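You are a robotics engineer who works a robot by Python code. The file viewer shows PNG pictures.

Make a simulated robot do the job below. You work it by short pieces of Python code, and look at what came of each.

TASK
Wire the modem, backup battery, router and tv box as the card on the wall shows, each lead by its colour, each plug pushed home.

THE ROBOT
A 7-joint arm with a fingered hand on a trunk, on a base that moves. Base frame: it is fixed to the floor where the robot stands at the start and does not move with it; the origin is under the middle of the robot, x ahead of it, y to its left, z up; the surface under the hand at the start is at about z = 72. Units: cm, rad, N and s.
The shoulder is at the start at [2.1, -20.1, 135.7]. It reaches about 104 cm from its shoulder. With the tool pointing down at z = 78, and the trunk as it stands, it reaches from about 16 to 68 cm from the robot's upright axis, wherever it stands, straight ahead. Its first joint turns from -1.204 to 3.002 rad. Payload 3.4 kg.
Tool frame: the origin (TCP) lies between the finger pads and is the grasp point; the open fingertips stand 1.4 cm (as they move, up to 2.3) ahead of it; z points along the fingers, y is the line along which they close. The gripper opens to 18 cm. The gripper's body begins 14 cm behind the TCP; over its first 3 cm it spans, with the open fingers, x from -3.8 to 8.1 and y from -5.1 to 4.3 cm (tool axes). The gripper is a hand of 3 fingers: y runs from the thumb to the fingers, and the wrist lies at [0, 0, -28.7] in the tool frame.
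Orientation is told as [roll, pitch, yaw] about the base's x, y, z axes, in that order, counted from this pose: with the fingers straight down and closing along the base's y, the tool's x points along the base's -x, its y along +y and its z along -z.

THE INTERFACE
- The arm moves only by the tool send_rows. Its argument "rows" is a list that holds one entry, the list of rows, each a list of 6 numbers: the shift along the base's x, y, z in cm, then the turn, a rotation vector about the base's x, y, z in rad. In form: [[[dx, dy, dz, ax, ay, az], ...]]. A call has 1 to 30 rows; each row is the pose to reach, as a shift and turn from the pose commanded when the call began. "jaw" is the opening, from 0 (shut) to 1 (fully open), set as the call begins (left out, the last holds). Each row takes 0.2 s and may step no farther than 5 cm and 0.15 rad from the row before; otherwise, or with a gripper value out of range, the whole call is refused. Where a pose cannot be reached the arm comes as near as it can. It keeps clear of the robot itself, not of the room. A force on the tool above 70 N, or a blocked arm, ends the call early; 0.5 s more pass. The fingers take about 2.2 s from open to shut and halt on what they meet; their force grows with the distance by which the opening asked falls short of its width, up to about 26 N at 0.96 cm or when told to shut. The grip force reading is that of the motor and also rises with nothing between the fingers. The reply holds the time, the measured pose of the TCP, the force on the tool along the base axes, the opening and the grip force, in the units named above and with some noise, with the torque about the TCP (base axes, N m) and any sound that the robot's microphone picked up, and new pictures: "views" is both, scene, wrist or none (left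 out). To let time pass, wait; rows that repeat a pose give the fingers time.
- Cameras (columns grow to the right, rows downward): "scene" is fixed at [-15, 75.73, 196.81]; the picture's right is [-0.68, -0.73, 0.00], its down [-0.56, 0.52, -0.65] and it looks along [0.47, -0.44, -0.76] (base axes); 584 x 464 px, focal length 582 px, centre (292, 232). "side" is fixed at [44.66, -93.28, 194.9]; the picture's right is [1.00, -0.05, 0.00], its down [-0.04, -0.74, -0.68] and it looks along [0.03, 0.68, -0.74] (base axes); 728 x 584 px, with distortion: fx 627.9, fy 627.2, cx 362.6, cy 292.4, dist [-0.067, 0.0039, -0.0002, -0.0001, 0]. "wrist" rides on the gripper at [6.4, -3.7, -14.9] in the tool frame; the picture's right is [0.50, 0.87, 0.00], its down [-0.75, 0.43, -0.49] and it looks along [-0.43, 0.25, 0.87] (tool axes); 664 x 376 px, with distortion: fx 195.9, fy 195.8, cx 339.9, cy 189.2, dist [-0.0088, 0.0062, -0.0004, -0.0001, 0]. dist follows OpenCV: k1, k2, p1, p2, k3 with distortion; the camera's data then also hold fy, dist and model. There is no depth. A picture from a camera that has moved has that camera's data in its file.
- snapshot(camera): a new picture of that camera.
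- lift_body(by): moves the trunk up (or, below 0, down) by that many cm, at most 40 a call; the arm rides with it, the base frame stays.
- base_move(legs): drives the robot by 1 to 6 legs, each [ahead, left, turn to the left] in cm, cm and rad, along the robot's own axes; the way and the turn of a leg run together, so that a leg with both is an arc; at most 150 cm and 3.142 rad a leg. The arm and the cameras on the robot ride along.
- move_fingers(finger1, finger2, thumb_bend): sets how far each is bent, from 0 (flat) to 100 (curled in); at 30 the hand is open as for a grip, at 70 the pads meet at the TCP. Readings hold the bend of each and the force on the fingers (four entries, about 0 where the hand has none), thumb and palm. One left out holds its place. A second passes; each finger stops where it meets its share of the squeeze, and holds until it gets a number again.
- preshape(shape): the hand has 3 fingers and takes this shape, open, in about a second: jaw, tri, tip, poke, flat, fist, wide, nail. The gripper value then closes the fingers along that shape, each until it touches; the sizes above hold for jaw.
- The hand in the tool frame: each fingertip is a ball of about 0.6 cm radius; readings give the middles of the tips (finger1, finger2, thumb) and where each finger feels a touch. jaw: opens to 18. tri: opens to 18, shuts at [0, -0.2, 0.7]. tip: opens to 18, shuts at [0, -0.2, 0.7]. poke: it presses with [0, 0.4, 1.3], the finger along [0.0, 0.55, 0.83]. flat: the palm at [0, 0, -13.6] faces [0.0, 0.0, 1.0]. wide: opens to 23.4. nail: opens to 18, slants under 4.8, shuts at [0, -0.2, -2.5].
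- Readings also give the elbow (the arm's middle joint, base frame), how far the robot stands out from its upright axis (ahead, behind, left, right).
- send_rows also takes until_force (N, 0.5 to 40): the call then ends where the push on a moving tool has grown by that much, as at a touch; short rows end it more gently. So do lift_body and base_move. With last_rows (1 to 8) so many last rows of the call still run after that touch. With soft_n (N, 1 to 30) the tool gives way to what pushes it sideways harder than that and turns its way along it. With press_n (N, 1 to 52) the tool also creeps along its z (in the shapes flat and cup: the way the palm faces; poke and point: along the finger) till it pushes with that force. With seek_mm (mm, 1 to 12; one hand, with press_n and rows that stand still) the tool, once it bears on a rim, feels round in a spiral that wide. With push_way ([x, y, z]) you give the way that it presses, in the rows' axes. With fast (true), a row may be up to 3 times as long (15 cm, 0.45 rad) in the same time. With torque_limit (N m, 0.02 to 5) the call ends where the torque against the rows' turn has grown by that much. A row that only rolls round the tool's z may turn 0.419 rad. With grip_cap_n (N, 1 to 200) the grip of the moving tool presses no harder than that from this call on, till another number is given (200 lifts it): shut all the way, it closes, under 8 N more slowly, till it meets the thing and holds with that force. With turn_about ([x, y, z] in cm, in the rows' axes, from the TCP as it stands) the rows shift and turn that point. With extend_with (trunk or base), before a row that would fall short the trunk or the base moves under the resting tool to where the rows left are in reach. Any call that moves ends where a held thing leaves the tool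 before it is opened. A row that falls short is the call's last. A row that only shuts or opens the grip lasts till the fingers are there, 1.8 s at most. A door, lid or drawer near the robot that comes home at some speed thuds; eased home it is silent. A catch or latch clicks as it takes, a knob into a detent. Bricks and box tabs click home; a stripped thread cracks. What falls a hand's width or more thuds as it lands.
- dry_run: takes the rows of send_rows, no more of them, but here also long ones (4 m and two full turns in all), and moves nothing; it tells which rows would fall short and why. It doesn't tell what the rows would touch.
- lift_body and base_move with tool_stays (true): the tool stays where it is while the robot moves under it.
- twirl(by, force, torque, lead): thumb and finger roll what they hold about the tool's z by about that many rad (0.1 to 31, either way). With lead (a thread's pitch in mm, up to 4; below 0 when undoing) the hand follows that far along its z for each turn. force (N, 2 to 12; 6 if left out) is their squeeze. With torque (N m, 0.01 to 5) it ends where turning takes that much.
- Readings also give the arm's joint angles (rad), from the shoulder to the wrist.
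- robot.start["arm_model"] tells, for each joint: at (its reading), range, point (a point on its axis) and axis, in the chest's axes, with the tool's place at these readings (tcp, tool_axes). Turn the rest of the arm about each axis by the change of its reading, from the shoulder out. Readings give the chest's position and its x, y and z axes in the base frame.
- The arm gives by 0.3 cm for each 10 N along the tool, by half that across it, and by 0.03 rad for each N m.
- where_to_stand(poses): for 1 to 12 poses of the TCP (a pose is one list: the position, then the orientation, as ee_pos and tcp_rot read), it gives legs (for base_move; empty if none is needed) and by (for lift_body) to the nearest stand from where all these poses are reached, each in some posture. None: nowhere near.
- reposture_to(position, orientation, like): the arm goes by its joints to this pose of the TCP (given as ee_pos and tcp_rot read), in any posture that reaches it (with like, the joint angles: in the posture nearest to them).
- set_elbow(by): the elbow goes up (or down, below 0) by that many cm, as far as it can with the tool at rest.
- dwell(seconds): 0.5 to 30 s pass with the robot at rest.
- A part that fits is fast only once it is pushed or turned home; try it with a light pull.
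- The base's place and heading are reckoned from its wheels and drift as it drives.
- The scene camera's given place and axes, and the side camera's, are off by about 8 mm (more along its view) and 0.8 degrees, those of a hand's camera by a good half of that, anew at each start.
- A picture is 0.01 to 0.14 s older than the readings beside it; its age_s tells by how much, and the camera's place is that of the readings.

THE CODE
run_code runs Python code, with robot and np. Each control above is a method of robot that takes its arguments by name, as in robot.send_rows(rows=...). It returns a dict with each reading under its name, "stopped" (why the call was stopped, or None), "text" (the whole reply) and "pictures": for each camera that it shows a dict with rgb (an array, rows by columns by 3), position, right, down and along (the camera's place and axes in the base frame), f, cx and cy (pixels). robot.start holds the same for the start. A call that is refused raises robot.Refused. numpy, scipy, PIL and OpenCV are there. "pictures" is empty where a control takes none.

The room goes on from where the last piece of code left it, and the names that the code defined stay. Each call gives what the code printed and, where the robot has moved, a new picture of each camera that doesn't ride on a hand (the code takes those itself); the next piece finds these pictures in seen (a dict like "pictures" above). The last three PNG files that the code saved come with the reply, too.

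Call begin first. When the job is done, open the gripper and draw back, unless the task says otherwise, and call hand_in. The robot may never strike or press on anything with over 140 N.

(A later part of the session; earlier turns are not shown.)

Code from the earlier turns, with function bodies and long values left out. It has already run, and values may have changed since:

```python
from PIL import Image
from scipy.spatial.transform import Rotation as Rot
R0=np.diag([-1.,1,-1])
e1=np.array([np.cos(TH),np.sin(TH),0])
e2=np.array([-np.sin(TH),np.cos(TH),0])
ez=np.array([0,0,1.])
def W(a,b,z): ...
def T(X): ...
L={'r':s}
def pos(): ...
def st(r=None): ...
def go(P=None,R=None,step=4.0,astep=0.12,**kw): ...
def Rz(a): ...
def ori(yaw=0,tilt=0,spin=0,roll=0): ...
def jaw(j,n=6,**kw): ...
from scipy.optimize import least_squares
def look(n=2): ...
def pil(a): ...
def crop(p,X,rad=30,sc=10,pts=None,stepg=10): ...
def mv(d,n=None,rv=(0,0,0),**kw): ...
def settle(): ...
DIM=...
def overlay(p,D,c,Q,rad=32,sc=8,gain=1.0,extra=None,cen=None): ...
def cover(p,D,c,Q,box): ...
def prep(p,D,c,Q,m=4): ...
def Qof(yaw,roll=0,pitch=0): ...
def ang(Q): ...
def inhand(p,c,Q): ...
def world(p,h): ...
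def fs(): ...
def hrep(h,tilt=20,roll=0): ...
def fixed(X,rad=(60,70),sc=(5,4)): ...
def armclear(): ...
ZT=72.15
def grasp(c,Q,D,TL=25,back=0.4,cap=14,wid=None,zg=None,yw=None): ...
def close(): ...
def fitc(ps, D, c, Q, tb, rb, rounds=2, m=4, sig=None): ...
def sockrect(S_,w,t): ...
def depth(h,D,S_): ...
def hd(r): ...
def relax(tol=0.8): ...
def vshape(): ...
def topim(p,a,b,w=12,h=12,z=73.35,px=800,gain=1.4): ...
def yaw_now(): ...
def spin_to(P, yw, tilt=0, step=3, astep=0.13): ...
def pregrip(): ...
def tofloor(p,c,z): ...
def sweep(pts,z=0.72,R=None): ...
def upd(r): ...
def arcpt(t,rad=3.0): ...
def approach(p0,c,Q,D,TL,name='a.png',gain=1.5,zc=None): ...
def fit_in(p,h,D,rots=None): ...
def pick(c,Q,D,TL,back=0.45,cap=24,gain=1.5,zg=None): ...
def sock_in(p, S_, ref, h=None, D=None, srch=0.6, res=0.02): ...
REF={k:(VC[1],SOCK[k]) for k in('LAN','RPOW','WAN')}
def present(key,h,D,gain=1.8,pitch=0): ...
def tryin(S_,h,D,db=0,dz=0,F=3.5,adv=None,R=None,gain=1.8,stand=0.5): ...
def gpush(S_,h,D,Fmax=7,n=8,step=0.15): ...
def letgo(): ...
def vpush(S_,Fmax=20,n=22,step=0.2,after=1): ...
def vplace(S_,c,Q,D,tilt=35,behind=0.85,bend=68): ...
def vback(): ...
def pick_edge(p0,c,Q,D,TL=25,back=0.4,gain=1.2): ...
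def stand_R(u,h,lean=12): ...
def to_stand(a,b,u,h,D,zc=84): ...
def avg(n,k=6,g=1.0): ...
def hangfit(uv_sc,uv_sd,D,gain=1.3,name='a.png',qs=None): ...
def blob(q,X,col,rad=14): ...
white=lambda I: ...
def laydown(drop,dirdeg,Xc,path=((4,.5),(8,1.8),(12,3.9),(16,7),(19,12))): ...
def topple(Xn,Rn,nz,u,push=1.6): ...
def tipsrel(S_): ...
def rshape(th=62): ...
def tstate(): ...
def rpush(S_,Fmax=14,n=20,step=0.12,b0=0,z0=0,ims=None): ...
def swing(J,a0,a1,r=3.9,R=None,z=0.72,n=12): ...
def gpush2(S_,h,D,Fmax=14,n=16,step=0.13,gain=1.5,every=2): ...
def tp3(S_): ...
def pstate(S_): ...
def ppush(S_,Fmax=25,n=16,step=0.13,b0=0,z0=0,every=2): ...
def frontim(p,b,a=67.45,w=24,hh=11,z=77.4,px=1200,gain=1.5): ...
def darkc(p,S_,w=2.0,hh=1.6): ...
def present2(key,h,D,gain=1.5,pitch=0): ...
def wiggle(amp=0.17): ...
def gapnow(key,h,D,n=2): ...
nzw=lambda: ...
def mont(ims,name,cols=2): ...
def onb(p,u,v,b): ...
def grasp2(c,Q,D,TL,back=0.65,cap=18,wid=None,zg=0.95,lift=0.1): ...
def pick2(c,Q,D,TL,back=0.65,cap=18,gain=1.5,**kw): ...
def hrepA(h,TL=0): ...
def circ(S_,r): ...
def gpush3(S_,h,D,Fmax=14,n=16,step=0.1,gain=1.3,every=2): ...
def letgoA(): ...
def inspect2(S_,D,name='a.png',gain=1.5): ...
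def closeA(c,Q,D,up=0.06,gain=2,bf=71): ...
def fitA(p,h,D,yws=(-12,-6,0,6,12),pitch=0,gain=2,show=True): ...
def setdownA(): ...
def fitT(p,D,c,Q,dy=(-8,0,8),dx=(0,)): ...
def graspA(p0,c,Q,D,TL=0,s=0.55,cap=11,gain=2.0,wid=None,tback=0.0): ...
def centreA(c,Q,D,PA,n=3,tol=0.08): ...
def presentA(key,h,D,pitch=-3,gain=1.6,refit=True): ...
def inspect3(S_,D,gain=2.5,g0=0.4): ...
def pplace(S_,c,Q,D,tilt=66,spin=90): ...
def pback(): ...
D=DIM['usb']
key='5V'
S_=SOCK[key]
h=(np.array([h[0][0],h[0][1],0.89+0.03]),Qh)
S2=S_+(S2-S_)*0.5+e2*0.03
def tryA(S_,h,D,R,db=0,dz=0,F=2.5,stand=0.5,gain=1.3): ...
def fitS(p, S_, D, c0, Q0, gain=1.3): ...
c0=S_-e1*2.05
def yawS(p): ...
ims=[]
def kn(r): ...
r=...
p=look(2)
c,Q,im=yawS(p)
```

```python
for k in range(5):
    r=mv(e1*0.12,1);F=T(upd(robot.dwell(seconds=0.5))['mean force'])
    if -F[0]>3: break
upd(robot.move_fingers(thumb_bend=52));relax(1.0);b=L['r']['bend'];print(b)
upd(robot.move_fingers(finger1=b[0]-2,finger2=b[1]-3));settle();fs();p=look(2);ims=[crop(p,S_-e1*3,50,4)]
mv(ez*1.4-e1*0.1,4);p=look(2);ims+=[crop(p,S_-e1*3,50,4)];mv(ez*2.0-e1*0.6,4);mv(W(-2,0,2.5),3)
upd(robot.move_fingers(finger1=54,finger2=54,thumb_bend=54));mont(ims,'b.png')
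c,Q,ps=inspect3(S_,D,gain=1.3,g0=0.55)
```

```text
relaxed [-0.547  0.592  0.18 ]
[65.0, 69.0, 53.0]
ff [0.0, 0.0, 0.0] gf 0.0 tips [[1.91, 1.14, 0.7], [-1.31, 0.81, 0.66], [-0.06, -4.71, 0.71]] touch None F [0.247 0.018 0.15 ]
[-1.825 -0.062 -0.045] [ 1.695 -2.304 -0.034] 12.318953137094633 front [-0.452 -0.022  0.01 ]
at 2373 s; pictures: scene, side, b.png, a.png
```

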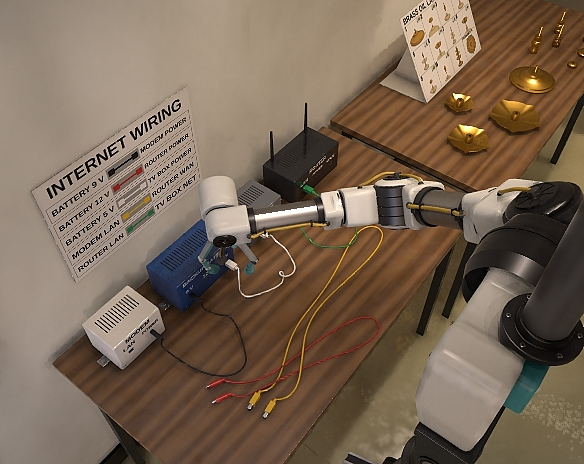

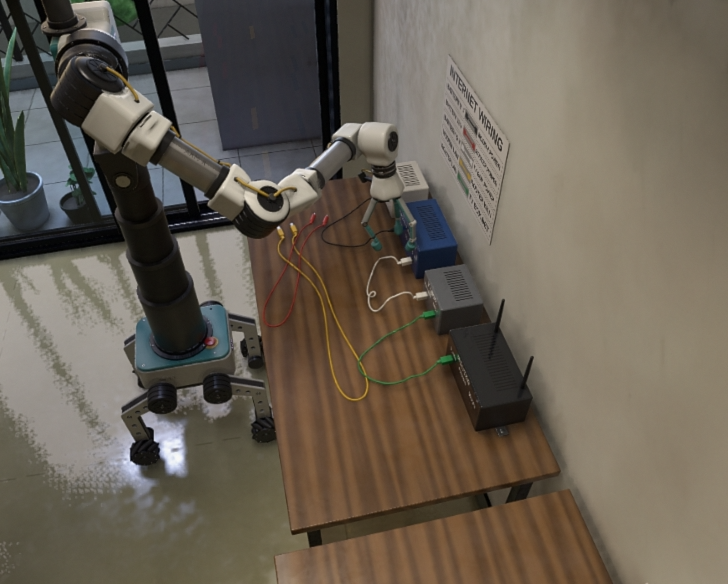

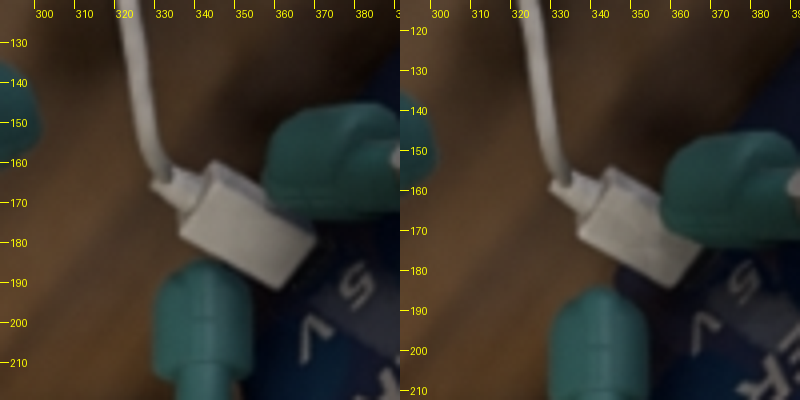

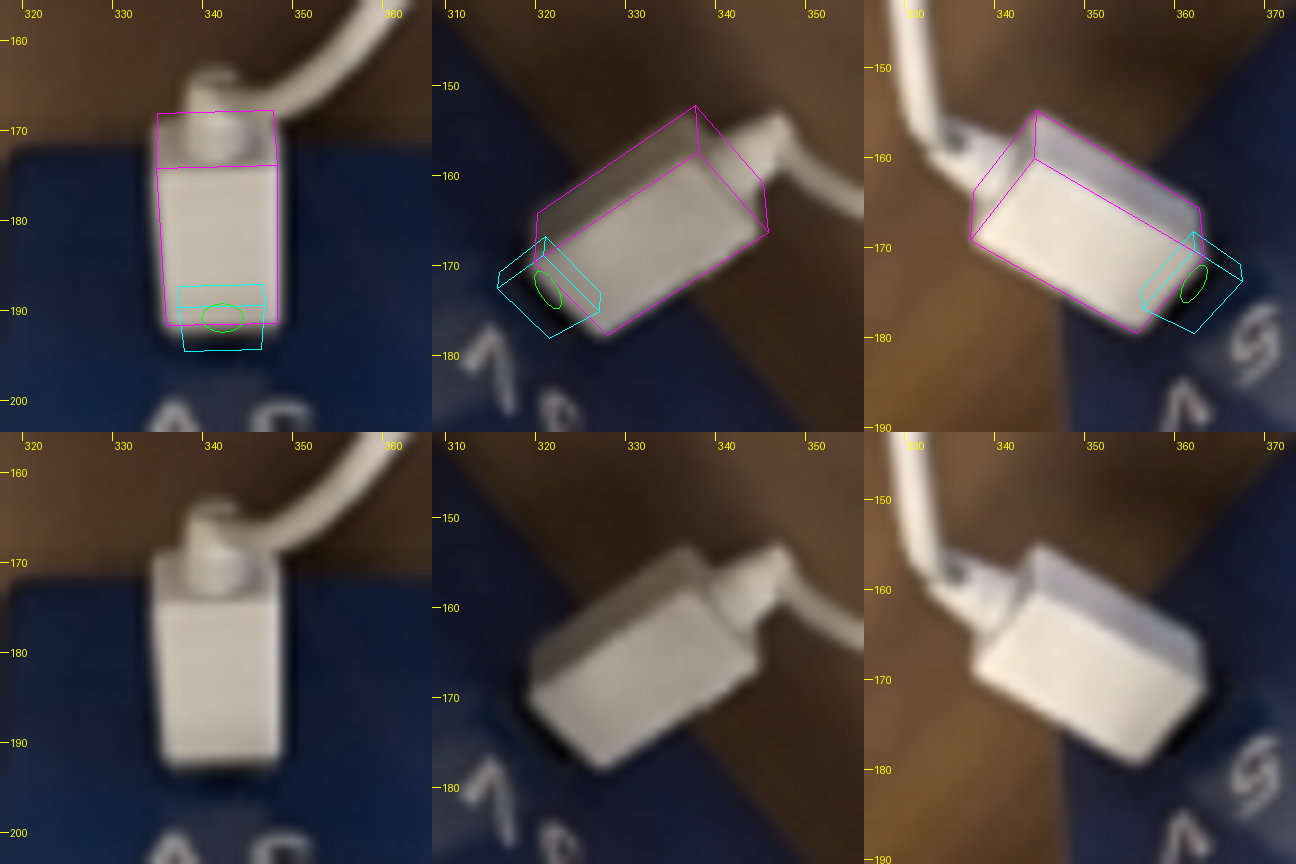

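```python
t,F=pplace(S_,c,Q,D)
p=look(2);ims=[crop(dict(p,rgb=p['rgb']*1.3),S_-e1*2.5,26,7)]
if -F[0]>1.5: ims+=ppush(S_,30,n=24,b0=-0.03,z0=-0.03,every=3)
mont(ims+fixed(S_-e1*3,(18,18),(10,10)),'a.png',5)
```

```text
relief end [-4.147 -0.131 -0.092] PP [-0.043  0.273  0.663]
arm clear: table 7.3 wall 43.5 elbow [ 20.984  -8.717 112.916]
[ 0.131 -0.036 -0.009]
arm clear: table 6.3 wall 42.6 elbow [ 21.278  -7.86  112.329]
tips [-4.93 -0.31 -0.09] F [-0.2  0.2 -0. ] ff [0.0, 0.0, 0.1] 0.0 None None
tips [-4.85 -0.07 -0.01] F [-0.4 -0.3  0.2] ff [0.0, 0.0, 0.0] 0.0 None None
tips [-4.72 -0.17 -0.08] F [-0.6 -0.5  0.2] ff [0.0, 0.0, 0.1] 0.1 None None
tips [-4.76 -0.24 -0.16] F [-2.5  0.2 -0.1] ff [0.1, 0.0, 0.1] 0.0 None None
tips [-4.7  -0.18 -0.13] F [-3.2 -0.1  0. ] ff [0.1, 0.0, 0.1] 0.0 None None
tips [-4.77 -0.19 -0.12] F [-4.8  0.1  0. ] ff [0.0, 0.1, 0.0] 0.1 None None
tips [-4.74 -0.02 -0.04] F [-5.5 -0.5 -0.2] ff [0.1, 0.1, 0.0] 0.0 None None
tips [-4.69 -0.1  -0.1 ] F [-8.1 -0.  -0.2] ff [0.0, 0.0, 0.0] 0.0 None None
tips [-4.63 -0.05 -0.18] F [-9.4  0.5 -0.6] ff [0.1, 0.0, 0.1] 0.1 None None
tips [-4.59 -0.02 -0.16] F [-11.4  -0.2  -0.2] ff [0.0, 0.1, 0.0] 0.0 None None
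tips [-4.56 -0.03 -0.18] F [-13.2  -0.1  -0.3] ff [0.1, 0.0, 0.1] 0.1 None None
** EXTRA {'heard': 'snap'}
tips [-4.22  0.01 -0.08] F [-8.6  0.3 -0.1] ff [0.0, 0.0, 0.1] 0.0 None snap
tips [-4.18  0.03 -0.02] F [-10.6  -0.1   0.1] ff [0.0, 0.1, 0.1] 0.0 None snap
at 2411 s; pictures: scene, side, a.png
```

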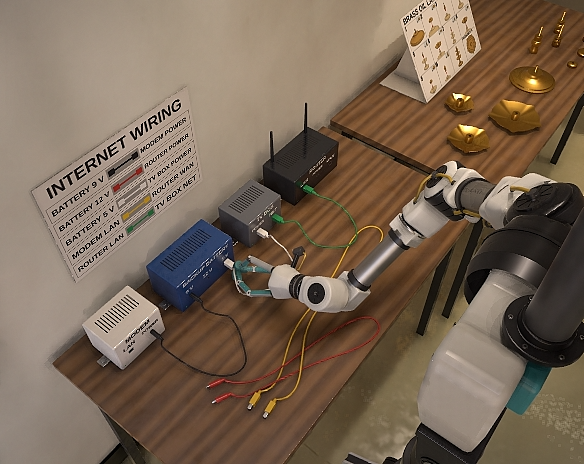

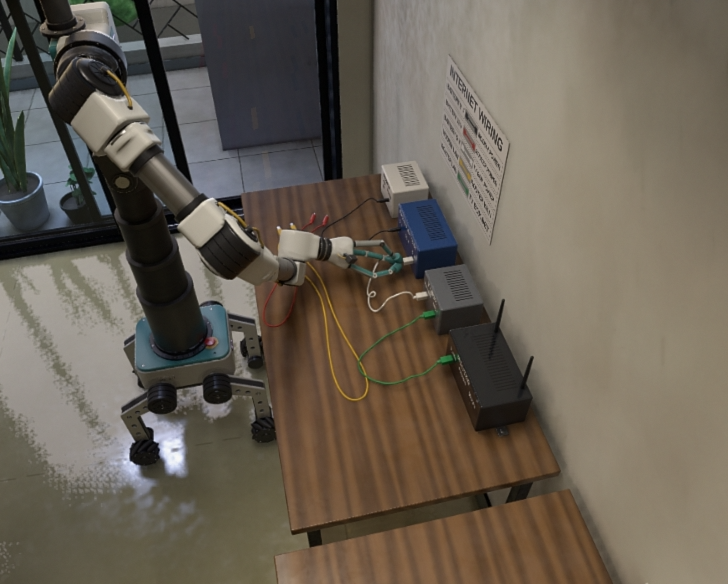

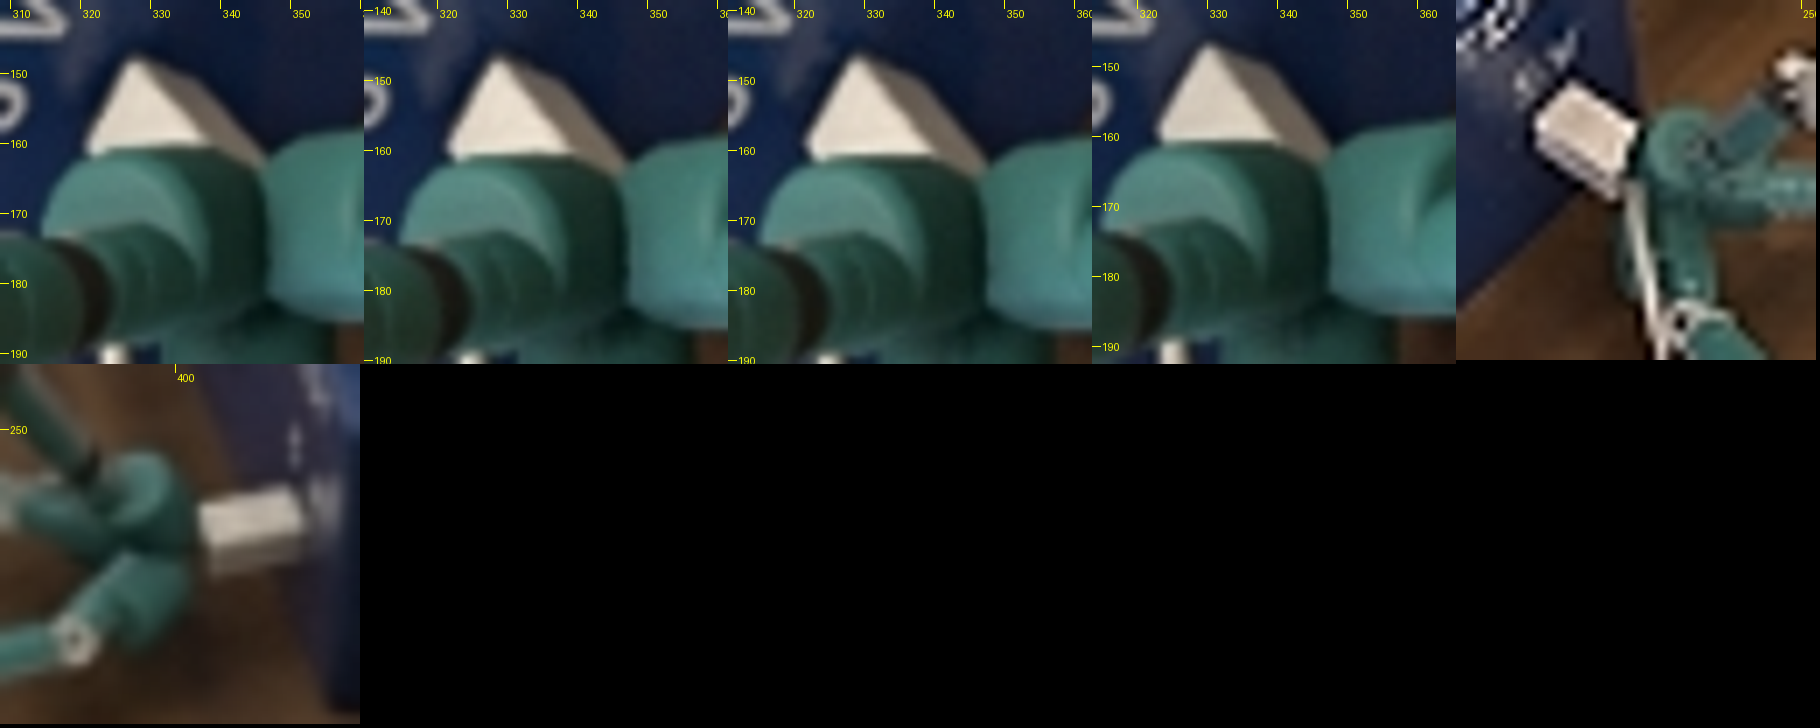

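```python
mv(-e1*1.0,5);mv(-e1*2.0-e2*0.8,5);mv(-e1*1.5-e2*0.5+ez*0.8,3);ims=fixed(S_-e1*6,(30,36),(6,5));mv(-e1*0.5+ez*5,4);ims+=fixed(S_-e1*6,(30,36),(6,5));mont(ims,'b.png',4)
go(pos()+ez*1,ori(0,35,40));upd(robot.preshape(shape='jaw'));upd(robot.move_fingers(finger1=54,finger2=54,thumb_bend=54))
c,Q,ps=inspect3(S_,D,gain=1.3,g0=0.1)
```

```text
[-1.328  0.036  0.003] [-0.306 -0.457  0.001] 14.395329792081817 front [0.047 0.029 0.014]
at 2434 s; pictures: scene, side, b.png, a.png
```

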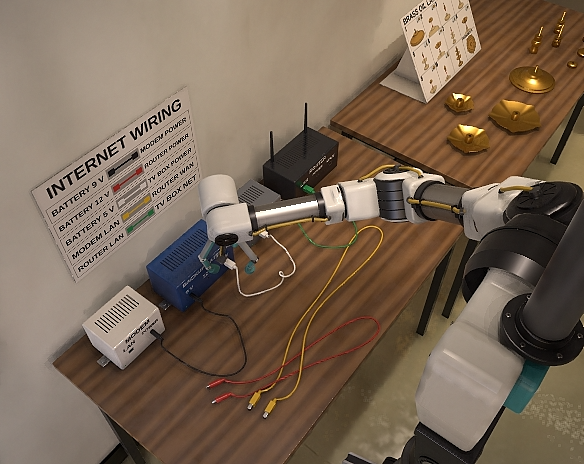

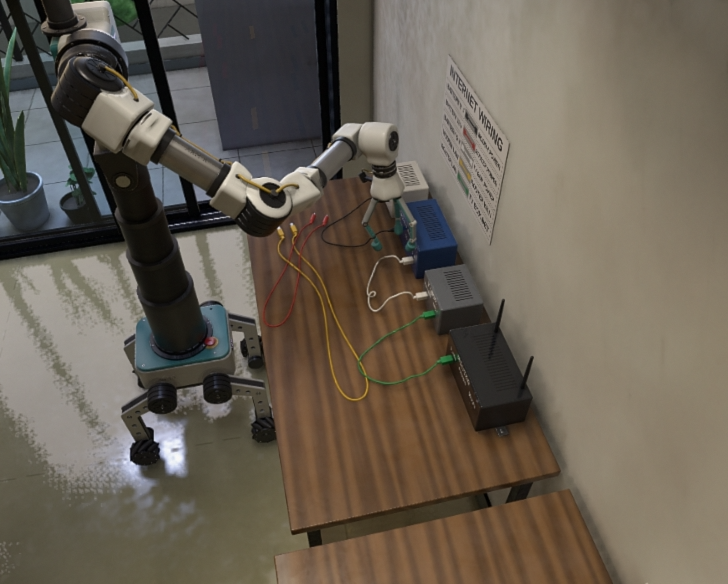

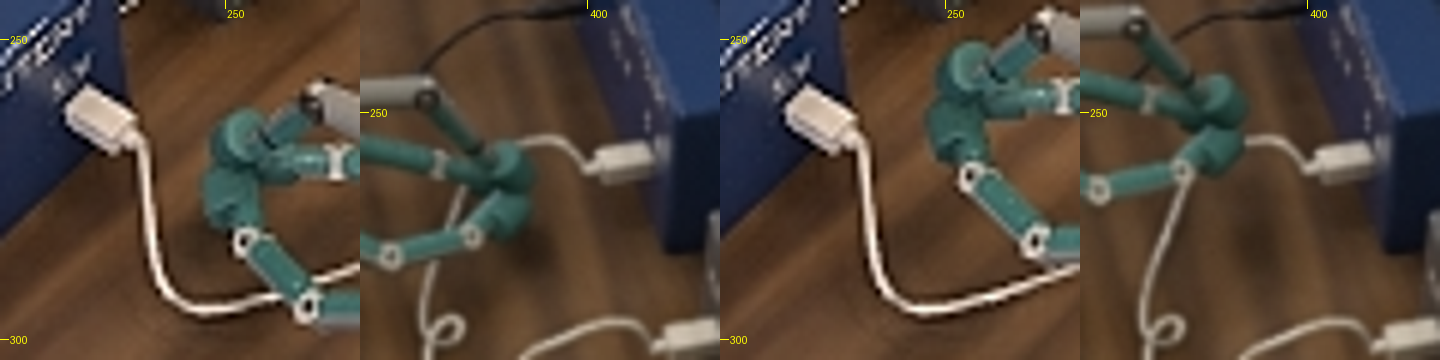

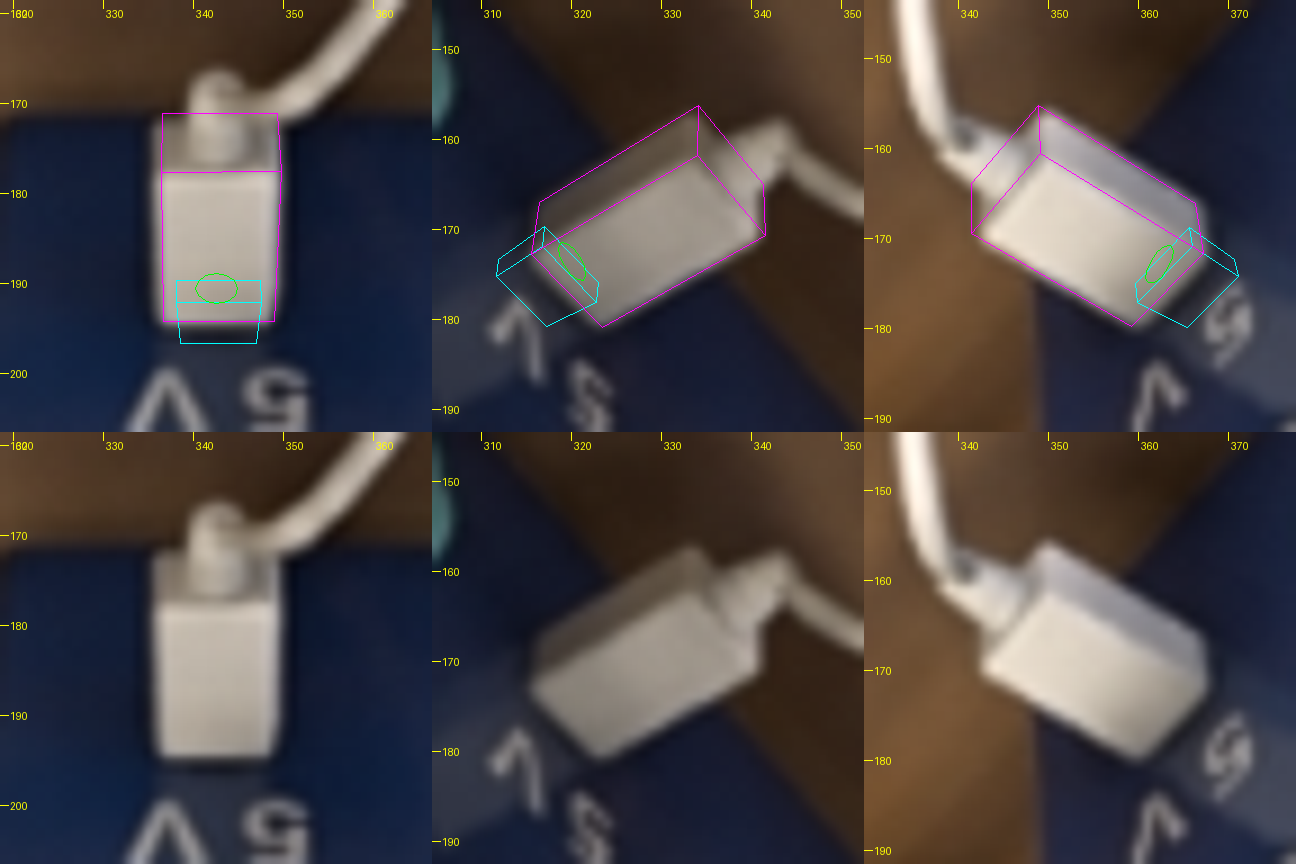

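```python
qs=[avg('scene',4),avg('side',4)]
pil(qs[0]['rgb']).resize((1168,928),Image.LANCZOS).save('a.png');pil(qs[1]['rgb']).resize((1456,1168),Image.LANCZOS).save('b.png')
st()
```

```text
t 2434.3 T [62.77  16.943 83.18 ] rpy [0.1, -0.177, -1.32] F [-0.493  0.085 -0.3  ] w 5.89 gf 0.0 stop None q [0.885, 0.431, -1.187, 1.412, 0.754, -1.578, 0.784]
at 2434 s; pictures: a.png, b.png
```

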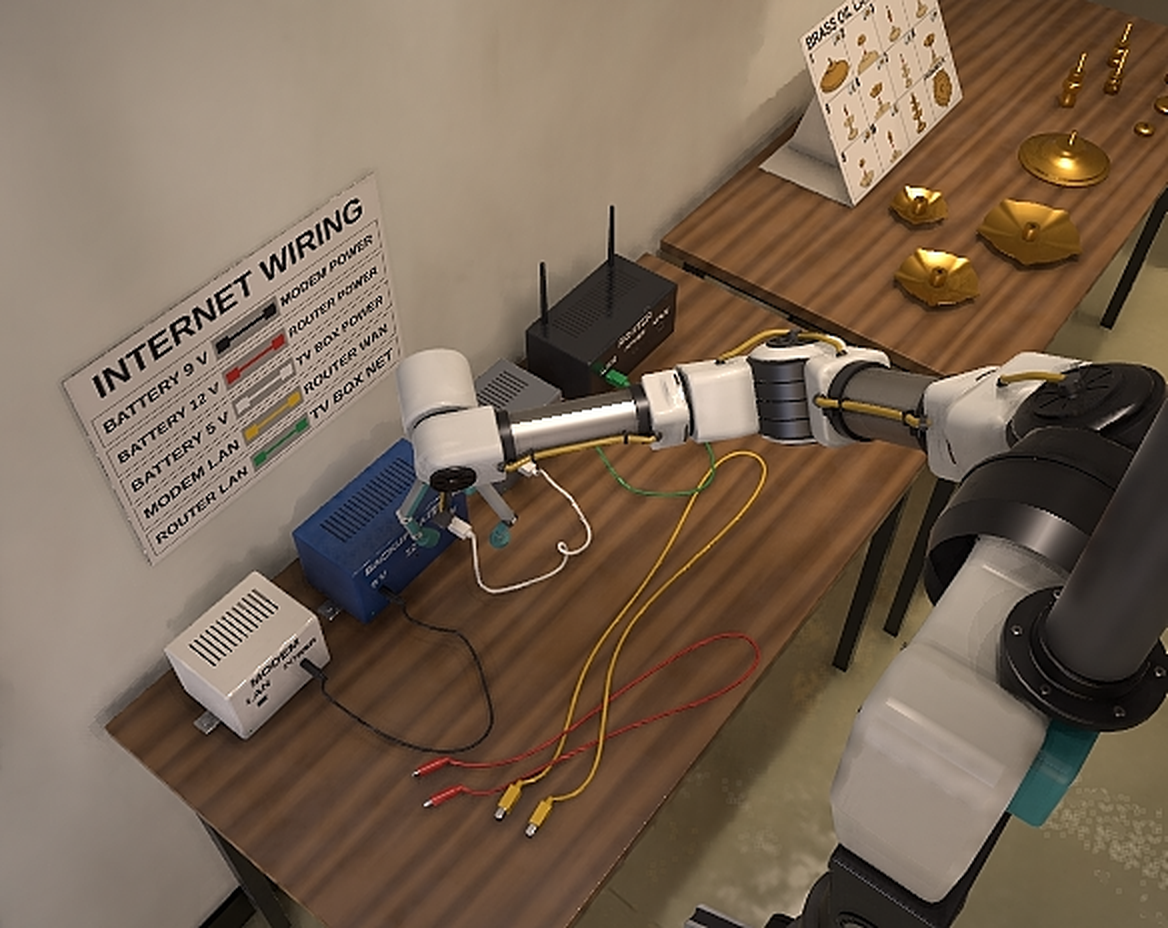

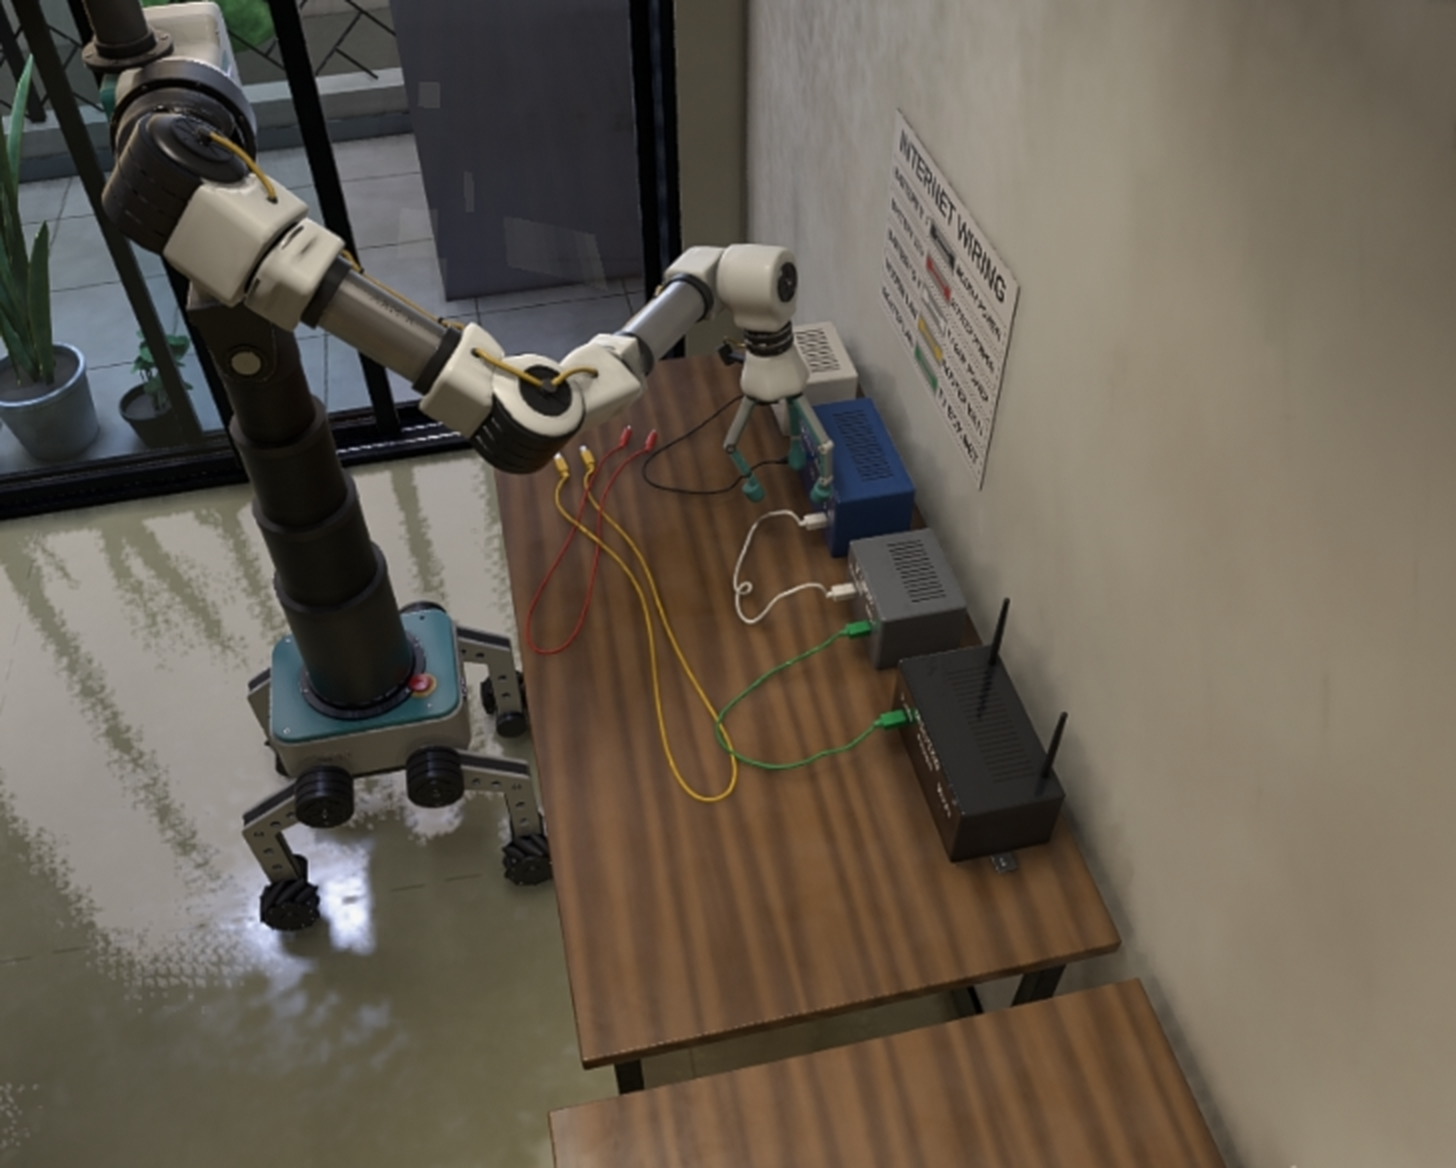

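```python
go(W(56,22,88),ori(-20,5,-30))
spin_to(W(42,36,82),-20,0);jaw(0.6,4);armclear();st()
p0=look(4)
mont([topim(p0,41,34,30,30,72.6,900,1.4),pil(p0['rgb']*1.3)],'a.png',2)
print(T(p0['position']))
```

```text
turned 30 q7 0.211
arm clear: table 30.4 wall 35.8 elbow [ 28.034   2.952 111.405]
t 2439.4 T [42.011 36.238 82.16 ] rpy [-0.005, 0.005, -0.179] F [-0.394  0.068  0.1  ] w 10.82 gf 0.0 stop None q [0.831, 0.393, -1.435, 1.897, 0.874, -1.627, 0.211]
[34.555 34.69  97.384]
at 2440 s; pictures: scene, side, a.png
```

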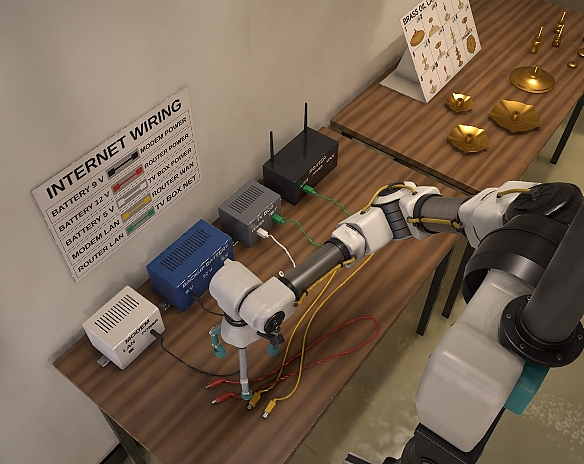

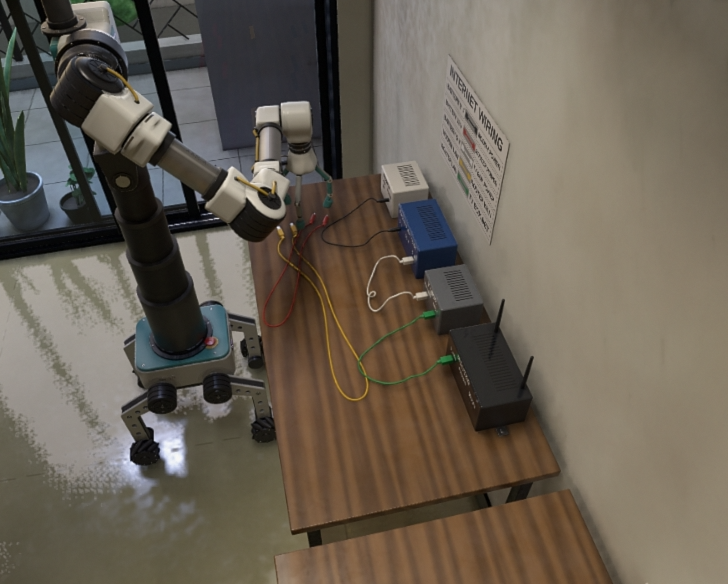

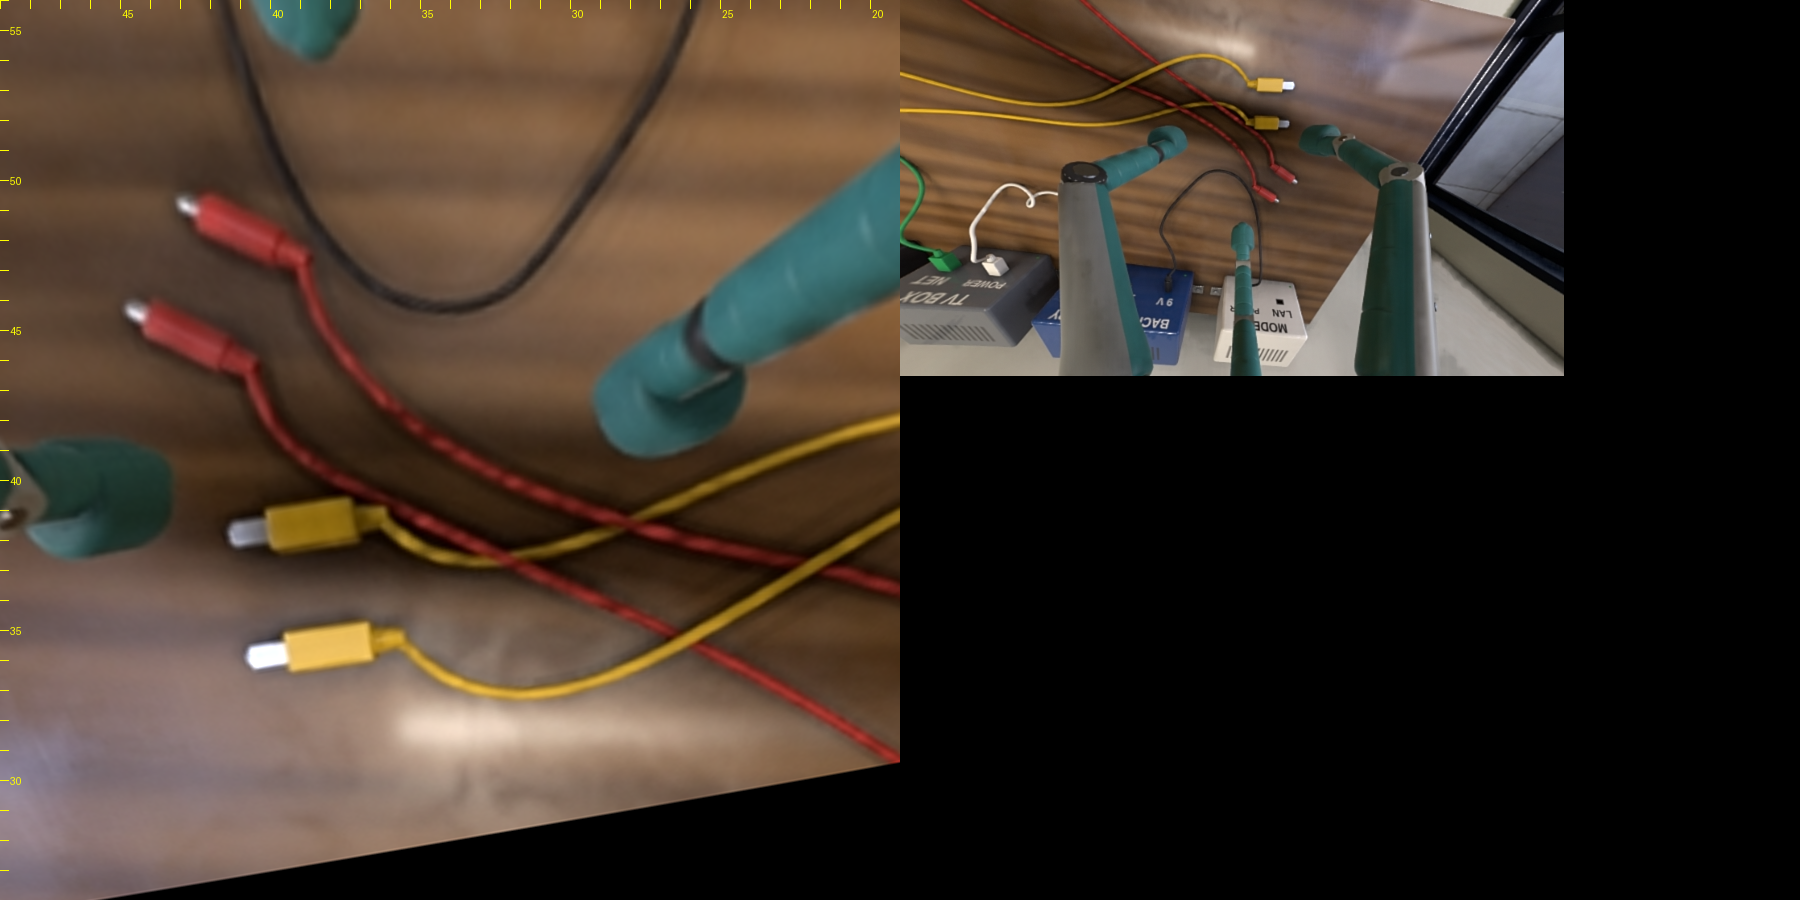

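```python
D=DIM['rj'];ims=[]
for a,b,yw in ((34.45,38.3,97),(38.5,38.8,97)):
    for rl in (90,0):
        c,Q,e=fitT(p0,D,W(a,b,ZT+(D['w'] if rl else D['t'])/2),Qof(yw,rl));print(rl,T(c),ang(Q),e);ims.append(overlay(p0,D,c,Q,26,8,1.3))
mont(ims,'a.png',4)
```

```text
90 [34.436 37.917 72.925] [98.072 -0.    90.   ] 8.599218807309137
0 [34.331 37.972 72.75 ] [99.081  0.     0.   ] 22.2814690844331
90 [38.404 38.548 72.925] [98.761 -0.    90.   ] 7.9977029749526904
0 [38.382 38.549 72.75 ] [98.101  0.     0.   ] 12.30163283087507
at 2440 s; pictures: a.png
```

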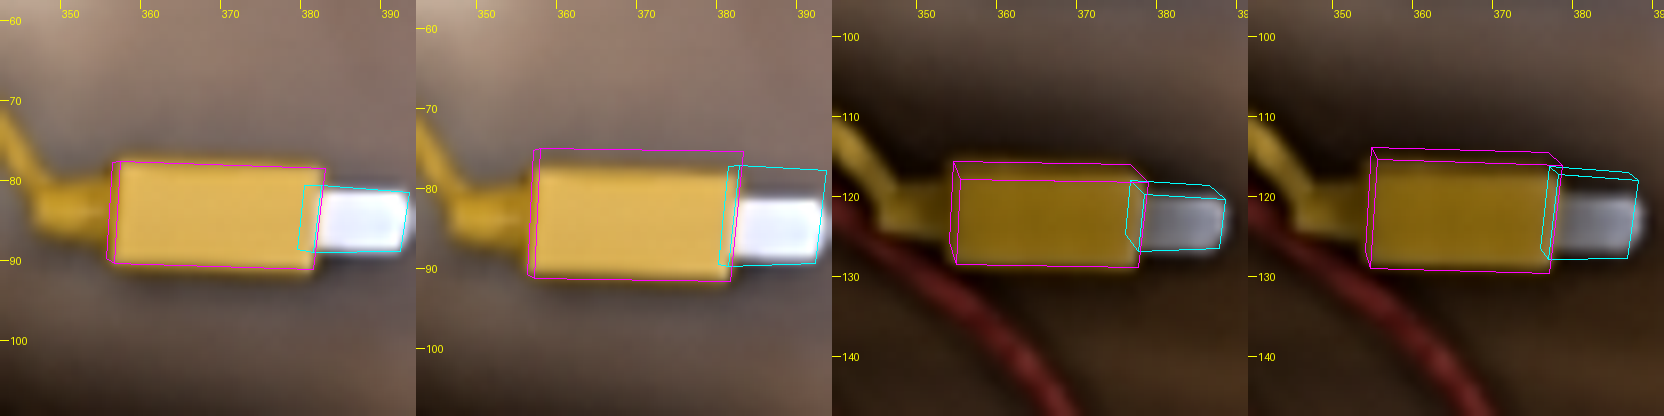

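```python
c,Q,e=fitT(p0,D,W(34.45,38.3,ZT+D['w']/2),Qof(97,90))
hn=(np.array([0,-0.95,0.9]),ori(0,25,0).T@Qof(0,90))
def stand_R(u,h,lean=12):
    uv=Rz(np.radians(u))@e1;Rn=ori(u-180,-65,0)
    f=Rn@h[1][:,0];a=np.cross(f,-ez);Rn=Rot.from_rotvec(a).as_matrix()@Rn
    return Rot.from_rotvec(-uv*np.radians(lean)).as_matrix()@Rn
for ln in (12,-12):
    Rn=stand_R(-90,hn,ln);print(ln,'plug axis',T(Rn@hn[1][:,0]),'tool z',T(Rn[:,2]),'tool y',T(Rn[:,1]))
Rn=stand_R(-90,hn,-12)
for a,b in ((42,-33),(38,-30)):
    X=W(a,b,ZT+3);rp=Rot.from_matrix(Rn@R0.T).as_euler('xyz')
    print(robot.where_to_stand(poses=[list(map(float,np.r_[X,rp]))])['text'][:300])
c,Q,ims=approach(p0,c,Q,D,25,gain=1.2,zc=ZT+D['w']/2);st()
mont(ims+fixed(c),'a.png',4)
```

```text
12 plug axis [-0.208 -0.    -0.978] tool z [-0.088 -0.906 -0.413] tool y [-0.978 -0.     0.208]
-12 plug axis [ 0.208  0.    -0.978] tool z [ 0.088 -0.906 -0.413] tool y [-0.978 -0.    -0.208]
legs: []
by: -10.0
legs: []
by: -10.0
turned 118 q7 -1.564
arm clear: table 25.6 wall 42.9 elbow [ 26.254  -6.762 116.789]
first [34.436 37.917 72.925] [98.072 -0.    90.   ] near [34.48  37.891 72.925] [97.538 -0.    90.   ] 10.2
t 2448.8 T [33.541 37.255 76.44 ] rpy [-0.003, -0.433, 1.887] F [ 0.146 -0.33   0.1  ] w 2.17 gf 0.2 stop None q [0.96, 0.668, -1.876, 2.037, 0.86, -0.82, -1.747]
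at 2449 s; pictures: scene, side, a.png
```

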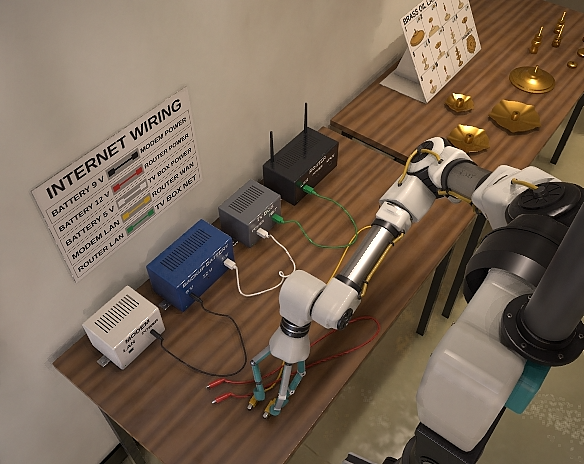

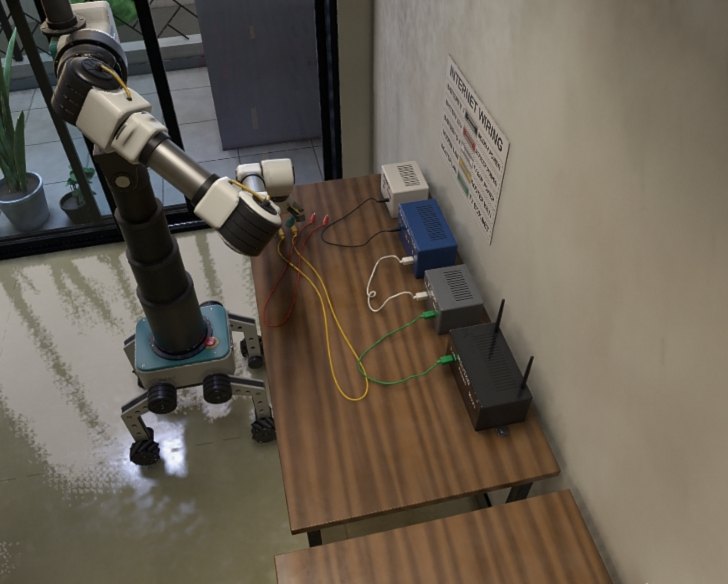

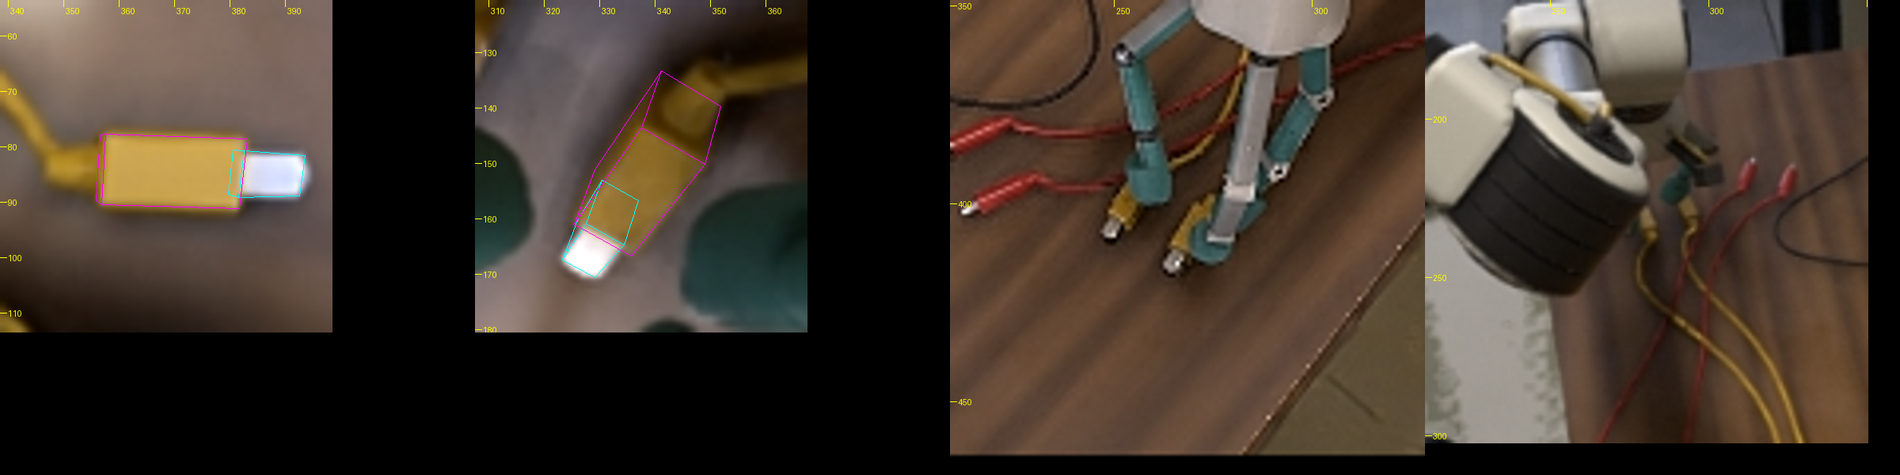

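```python
upd(robot.move_fingers(thumb_bend=60.5));settle()
pa=grasp(c,Q,D,TL=25,back=0.4,cap=14,wid=D['t'],zg=ZT+1.03);c1,Q1,e=fitc([pa],D,c,Q,[e1,e2],[ez]);print('seen at',T(c1-c),ang(Q1))
pb=close();c2,Q2,e=fitc([pb],D,c1+pa['Rt'][:,1]*.2,Q1,[e1,e2],[ez]);h=inhand(pb,c2,Q2);hrep(h,25)
mv([0,0,1.5],5);p=look();fs()
mont([overlay(pa,D,c1,Q1,30,7,1.2),overlay(pb,D,c2,Q2,30,7,1.2),overlay(p,D,*world(p,h),30,7,1.2)],'a.png',3)
def wts(X,R): 
    r=robot.where_to_stand(poses=[list(map(float,np.r_[X,Rot.from_matrix(R@R0.T).as_euler('xyz')]))]);return r.get('legs'),r.get('by')
for u in (-90,-70,-45):
    Rn=stand_R(u,h,-12)
    print(u,[((a,b),wts(W(a,b,ZT+3),Rn)) for a,b in ((42,-33),(36,-25),(34,-15),(34,-8))])
```

```text
at grasp [-0.019 -0.05  -0.04 ]
ff [0.0, 0.0, 0.0] gf 0.0 tips [[0.8, 0.45, 0.66], [-0.84, 0.45, 0.86], [0.03, -2.93, 0.73]] touch None F [-0.056  0.03   0.11 ]
seen at [-0.019 -0.028  0.   ] [98.062 -0.    90.   ]
ff [4.8, 4.9, 0.0] gf 9.1 tips [[0.66, 0.17, 0.64], [-0.64, 0.17, 0.68], [0.02, -1.89, 0.89]] touch [[0.58, -0.22, 0.81], [-0.45, -0.15, 0.83], [-0.04, -1.53, 0.89]] F [-0.143  0.349  0.25 ]
in hand c [-0.3   -0.911  1.146] yaw,pitch,roll [ 3.153 -0.039 90.022]
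ff [4.5, 5.1, 0.0] gf 9.1 tips [[0.66, 0.17, 0.64], [-0.56, 0.19, 0.73], [0.02, -1.89, 0.89]] touch [[0.54, -0.22, 0.78], [-0.5, -0.15, 0.82], [-0.01, -1.5, 0.87]] F [ 0.239 -0.143  0.22 ]
-90 [((42, -33), ([], -10.0)), ((36, -25), ([], 0.0)), ((34, -15), ([], 0.0)), ((34, -8), ([], 0.0))]
-70 [((42, -33), ([], -10.0)), ((36, -25), ([], 0.0)), ((34, -15), ([], 0.0)), ((34, -8), ([], 0.0))]
-45 [((42, -33), ([], -10.0)), ((36, -25), ([], 0.0)), ((34, -15), ([], 0.0)), ((34, -8), ([], 0.0))]
at 2463 s; pictures: scene, side, a.png
```

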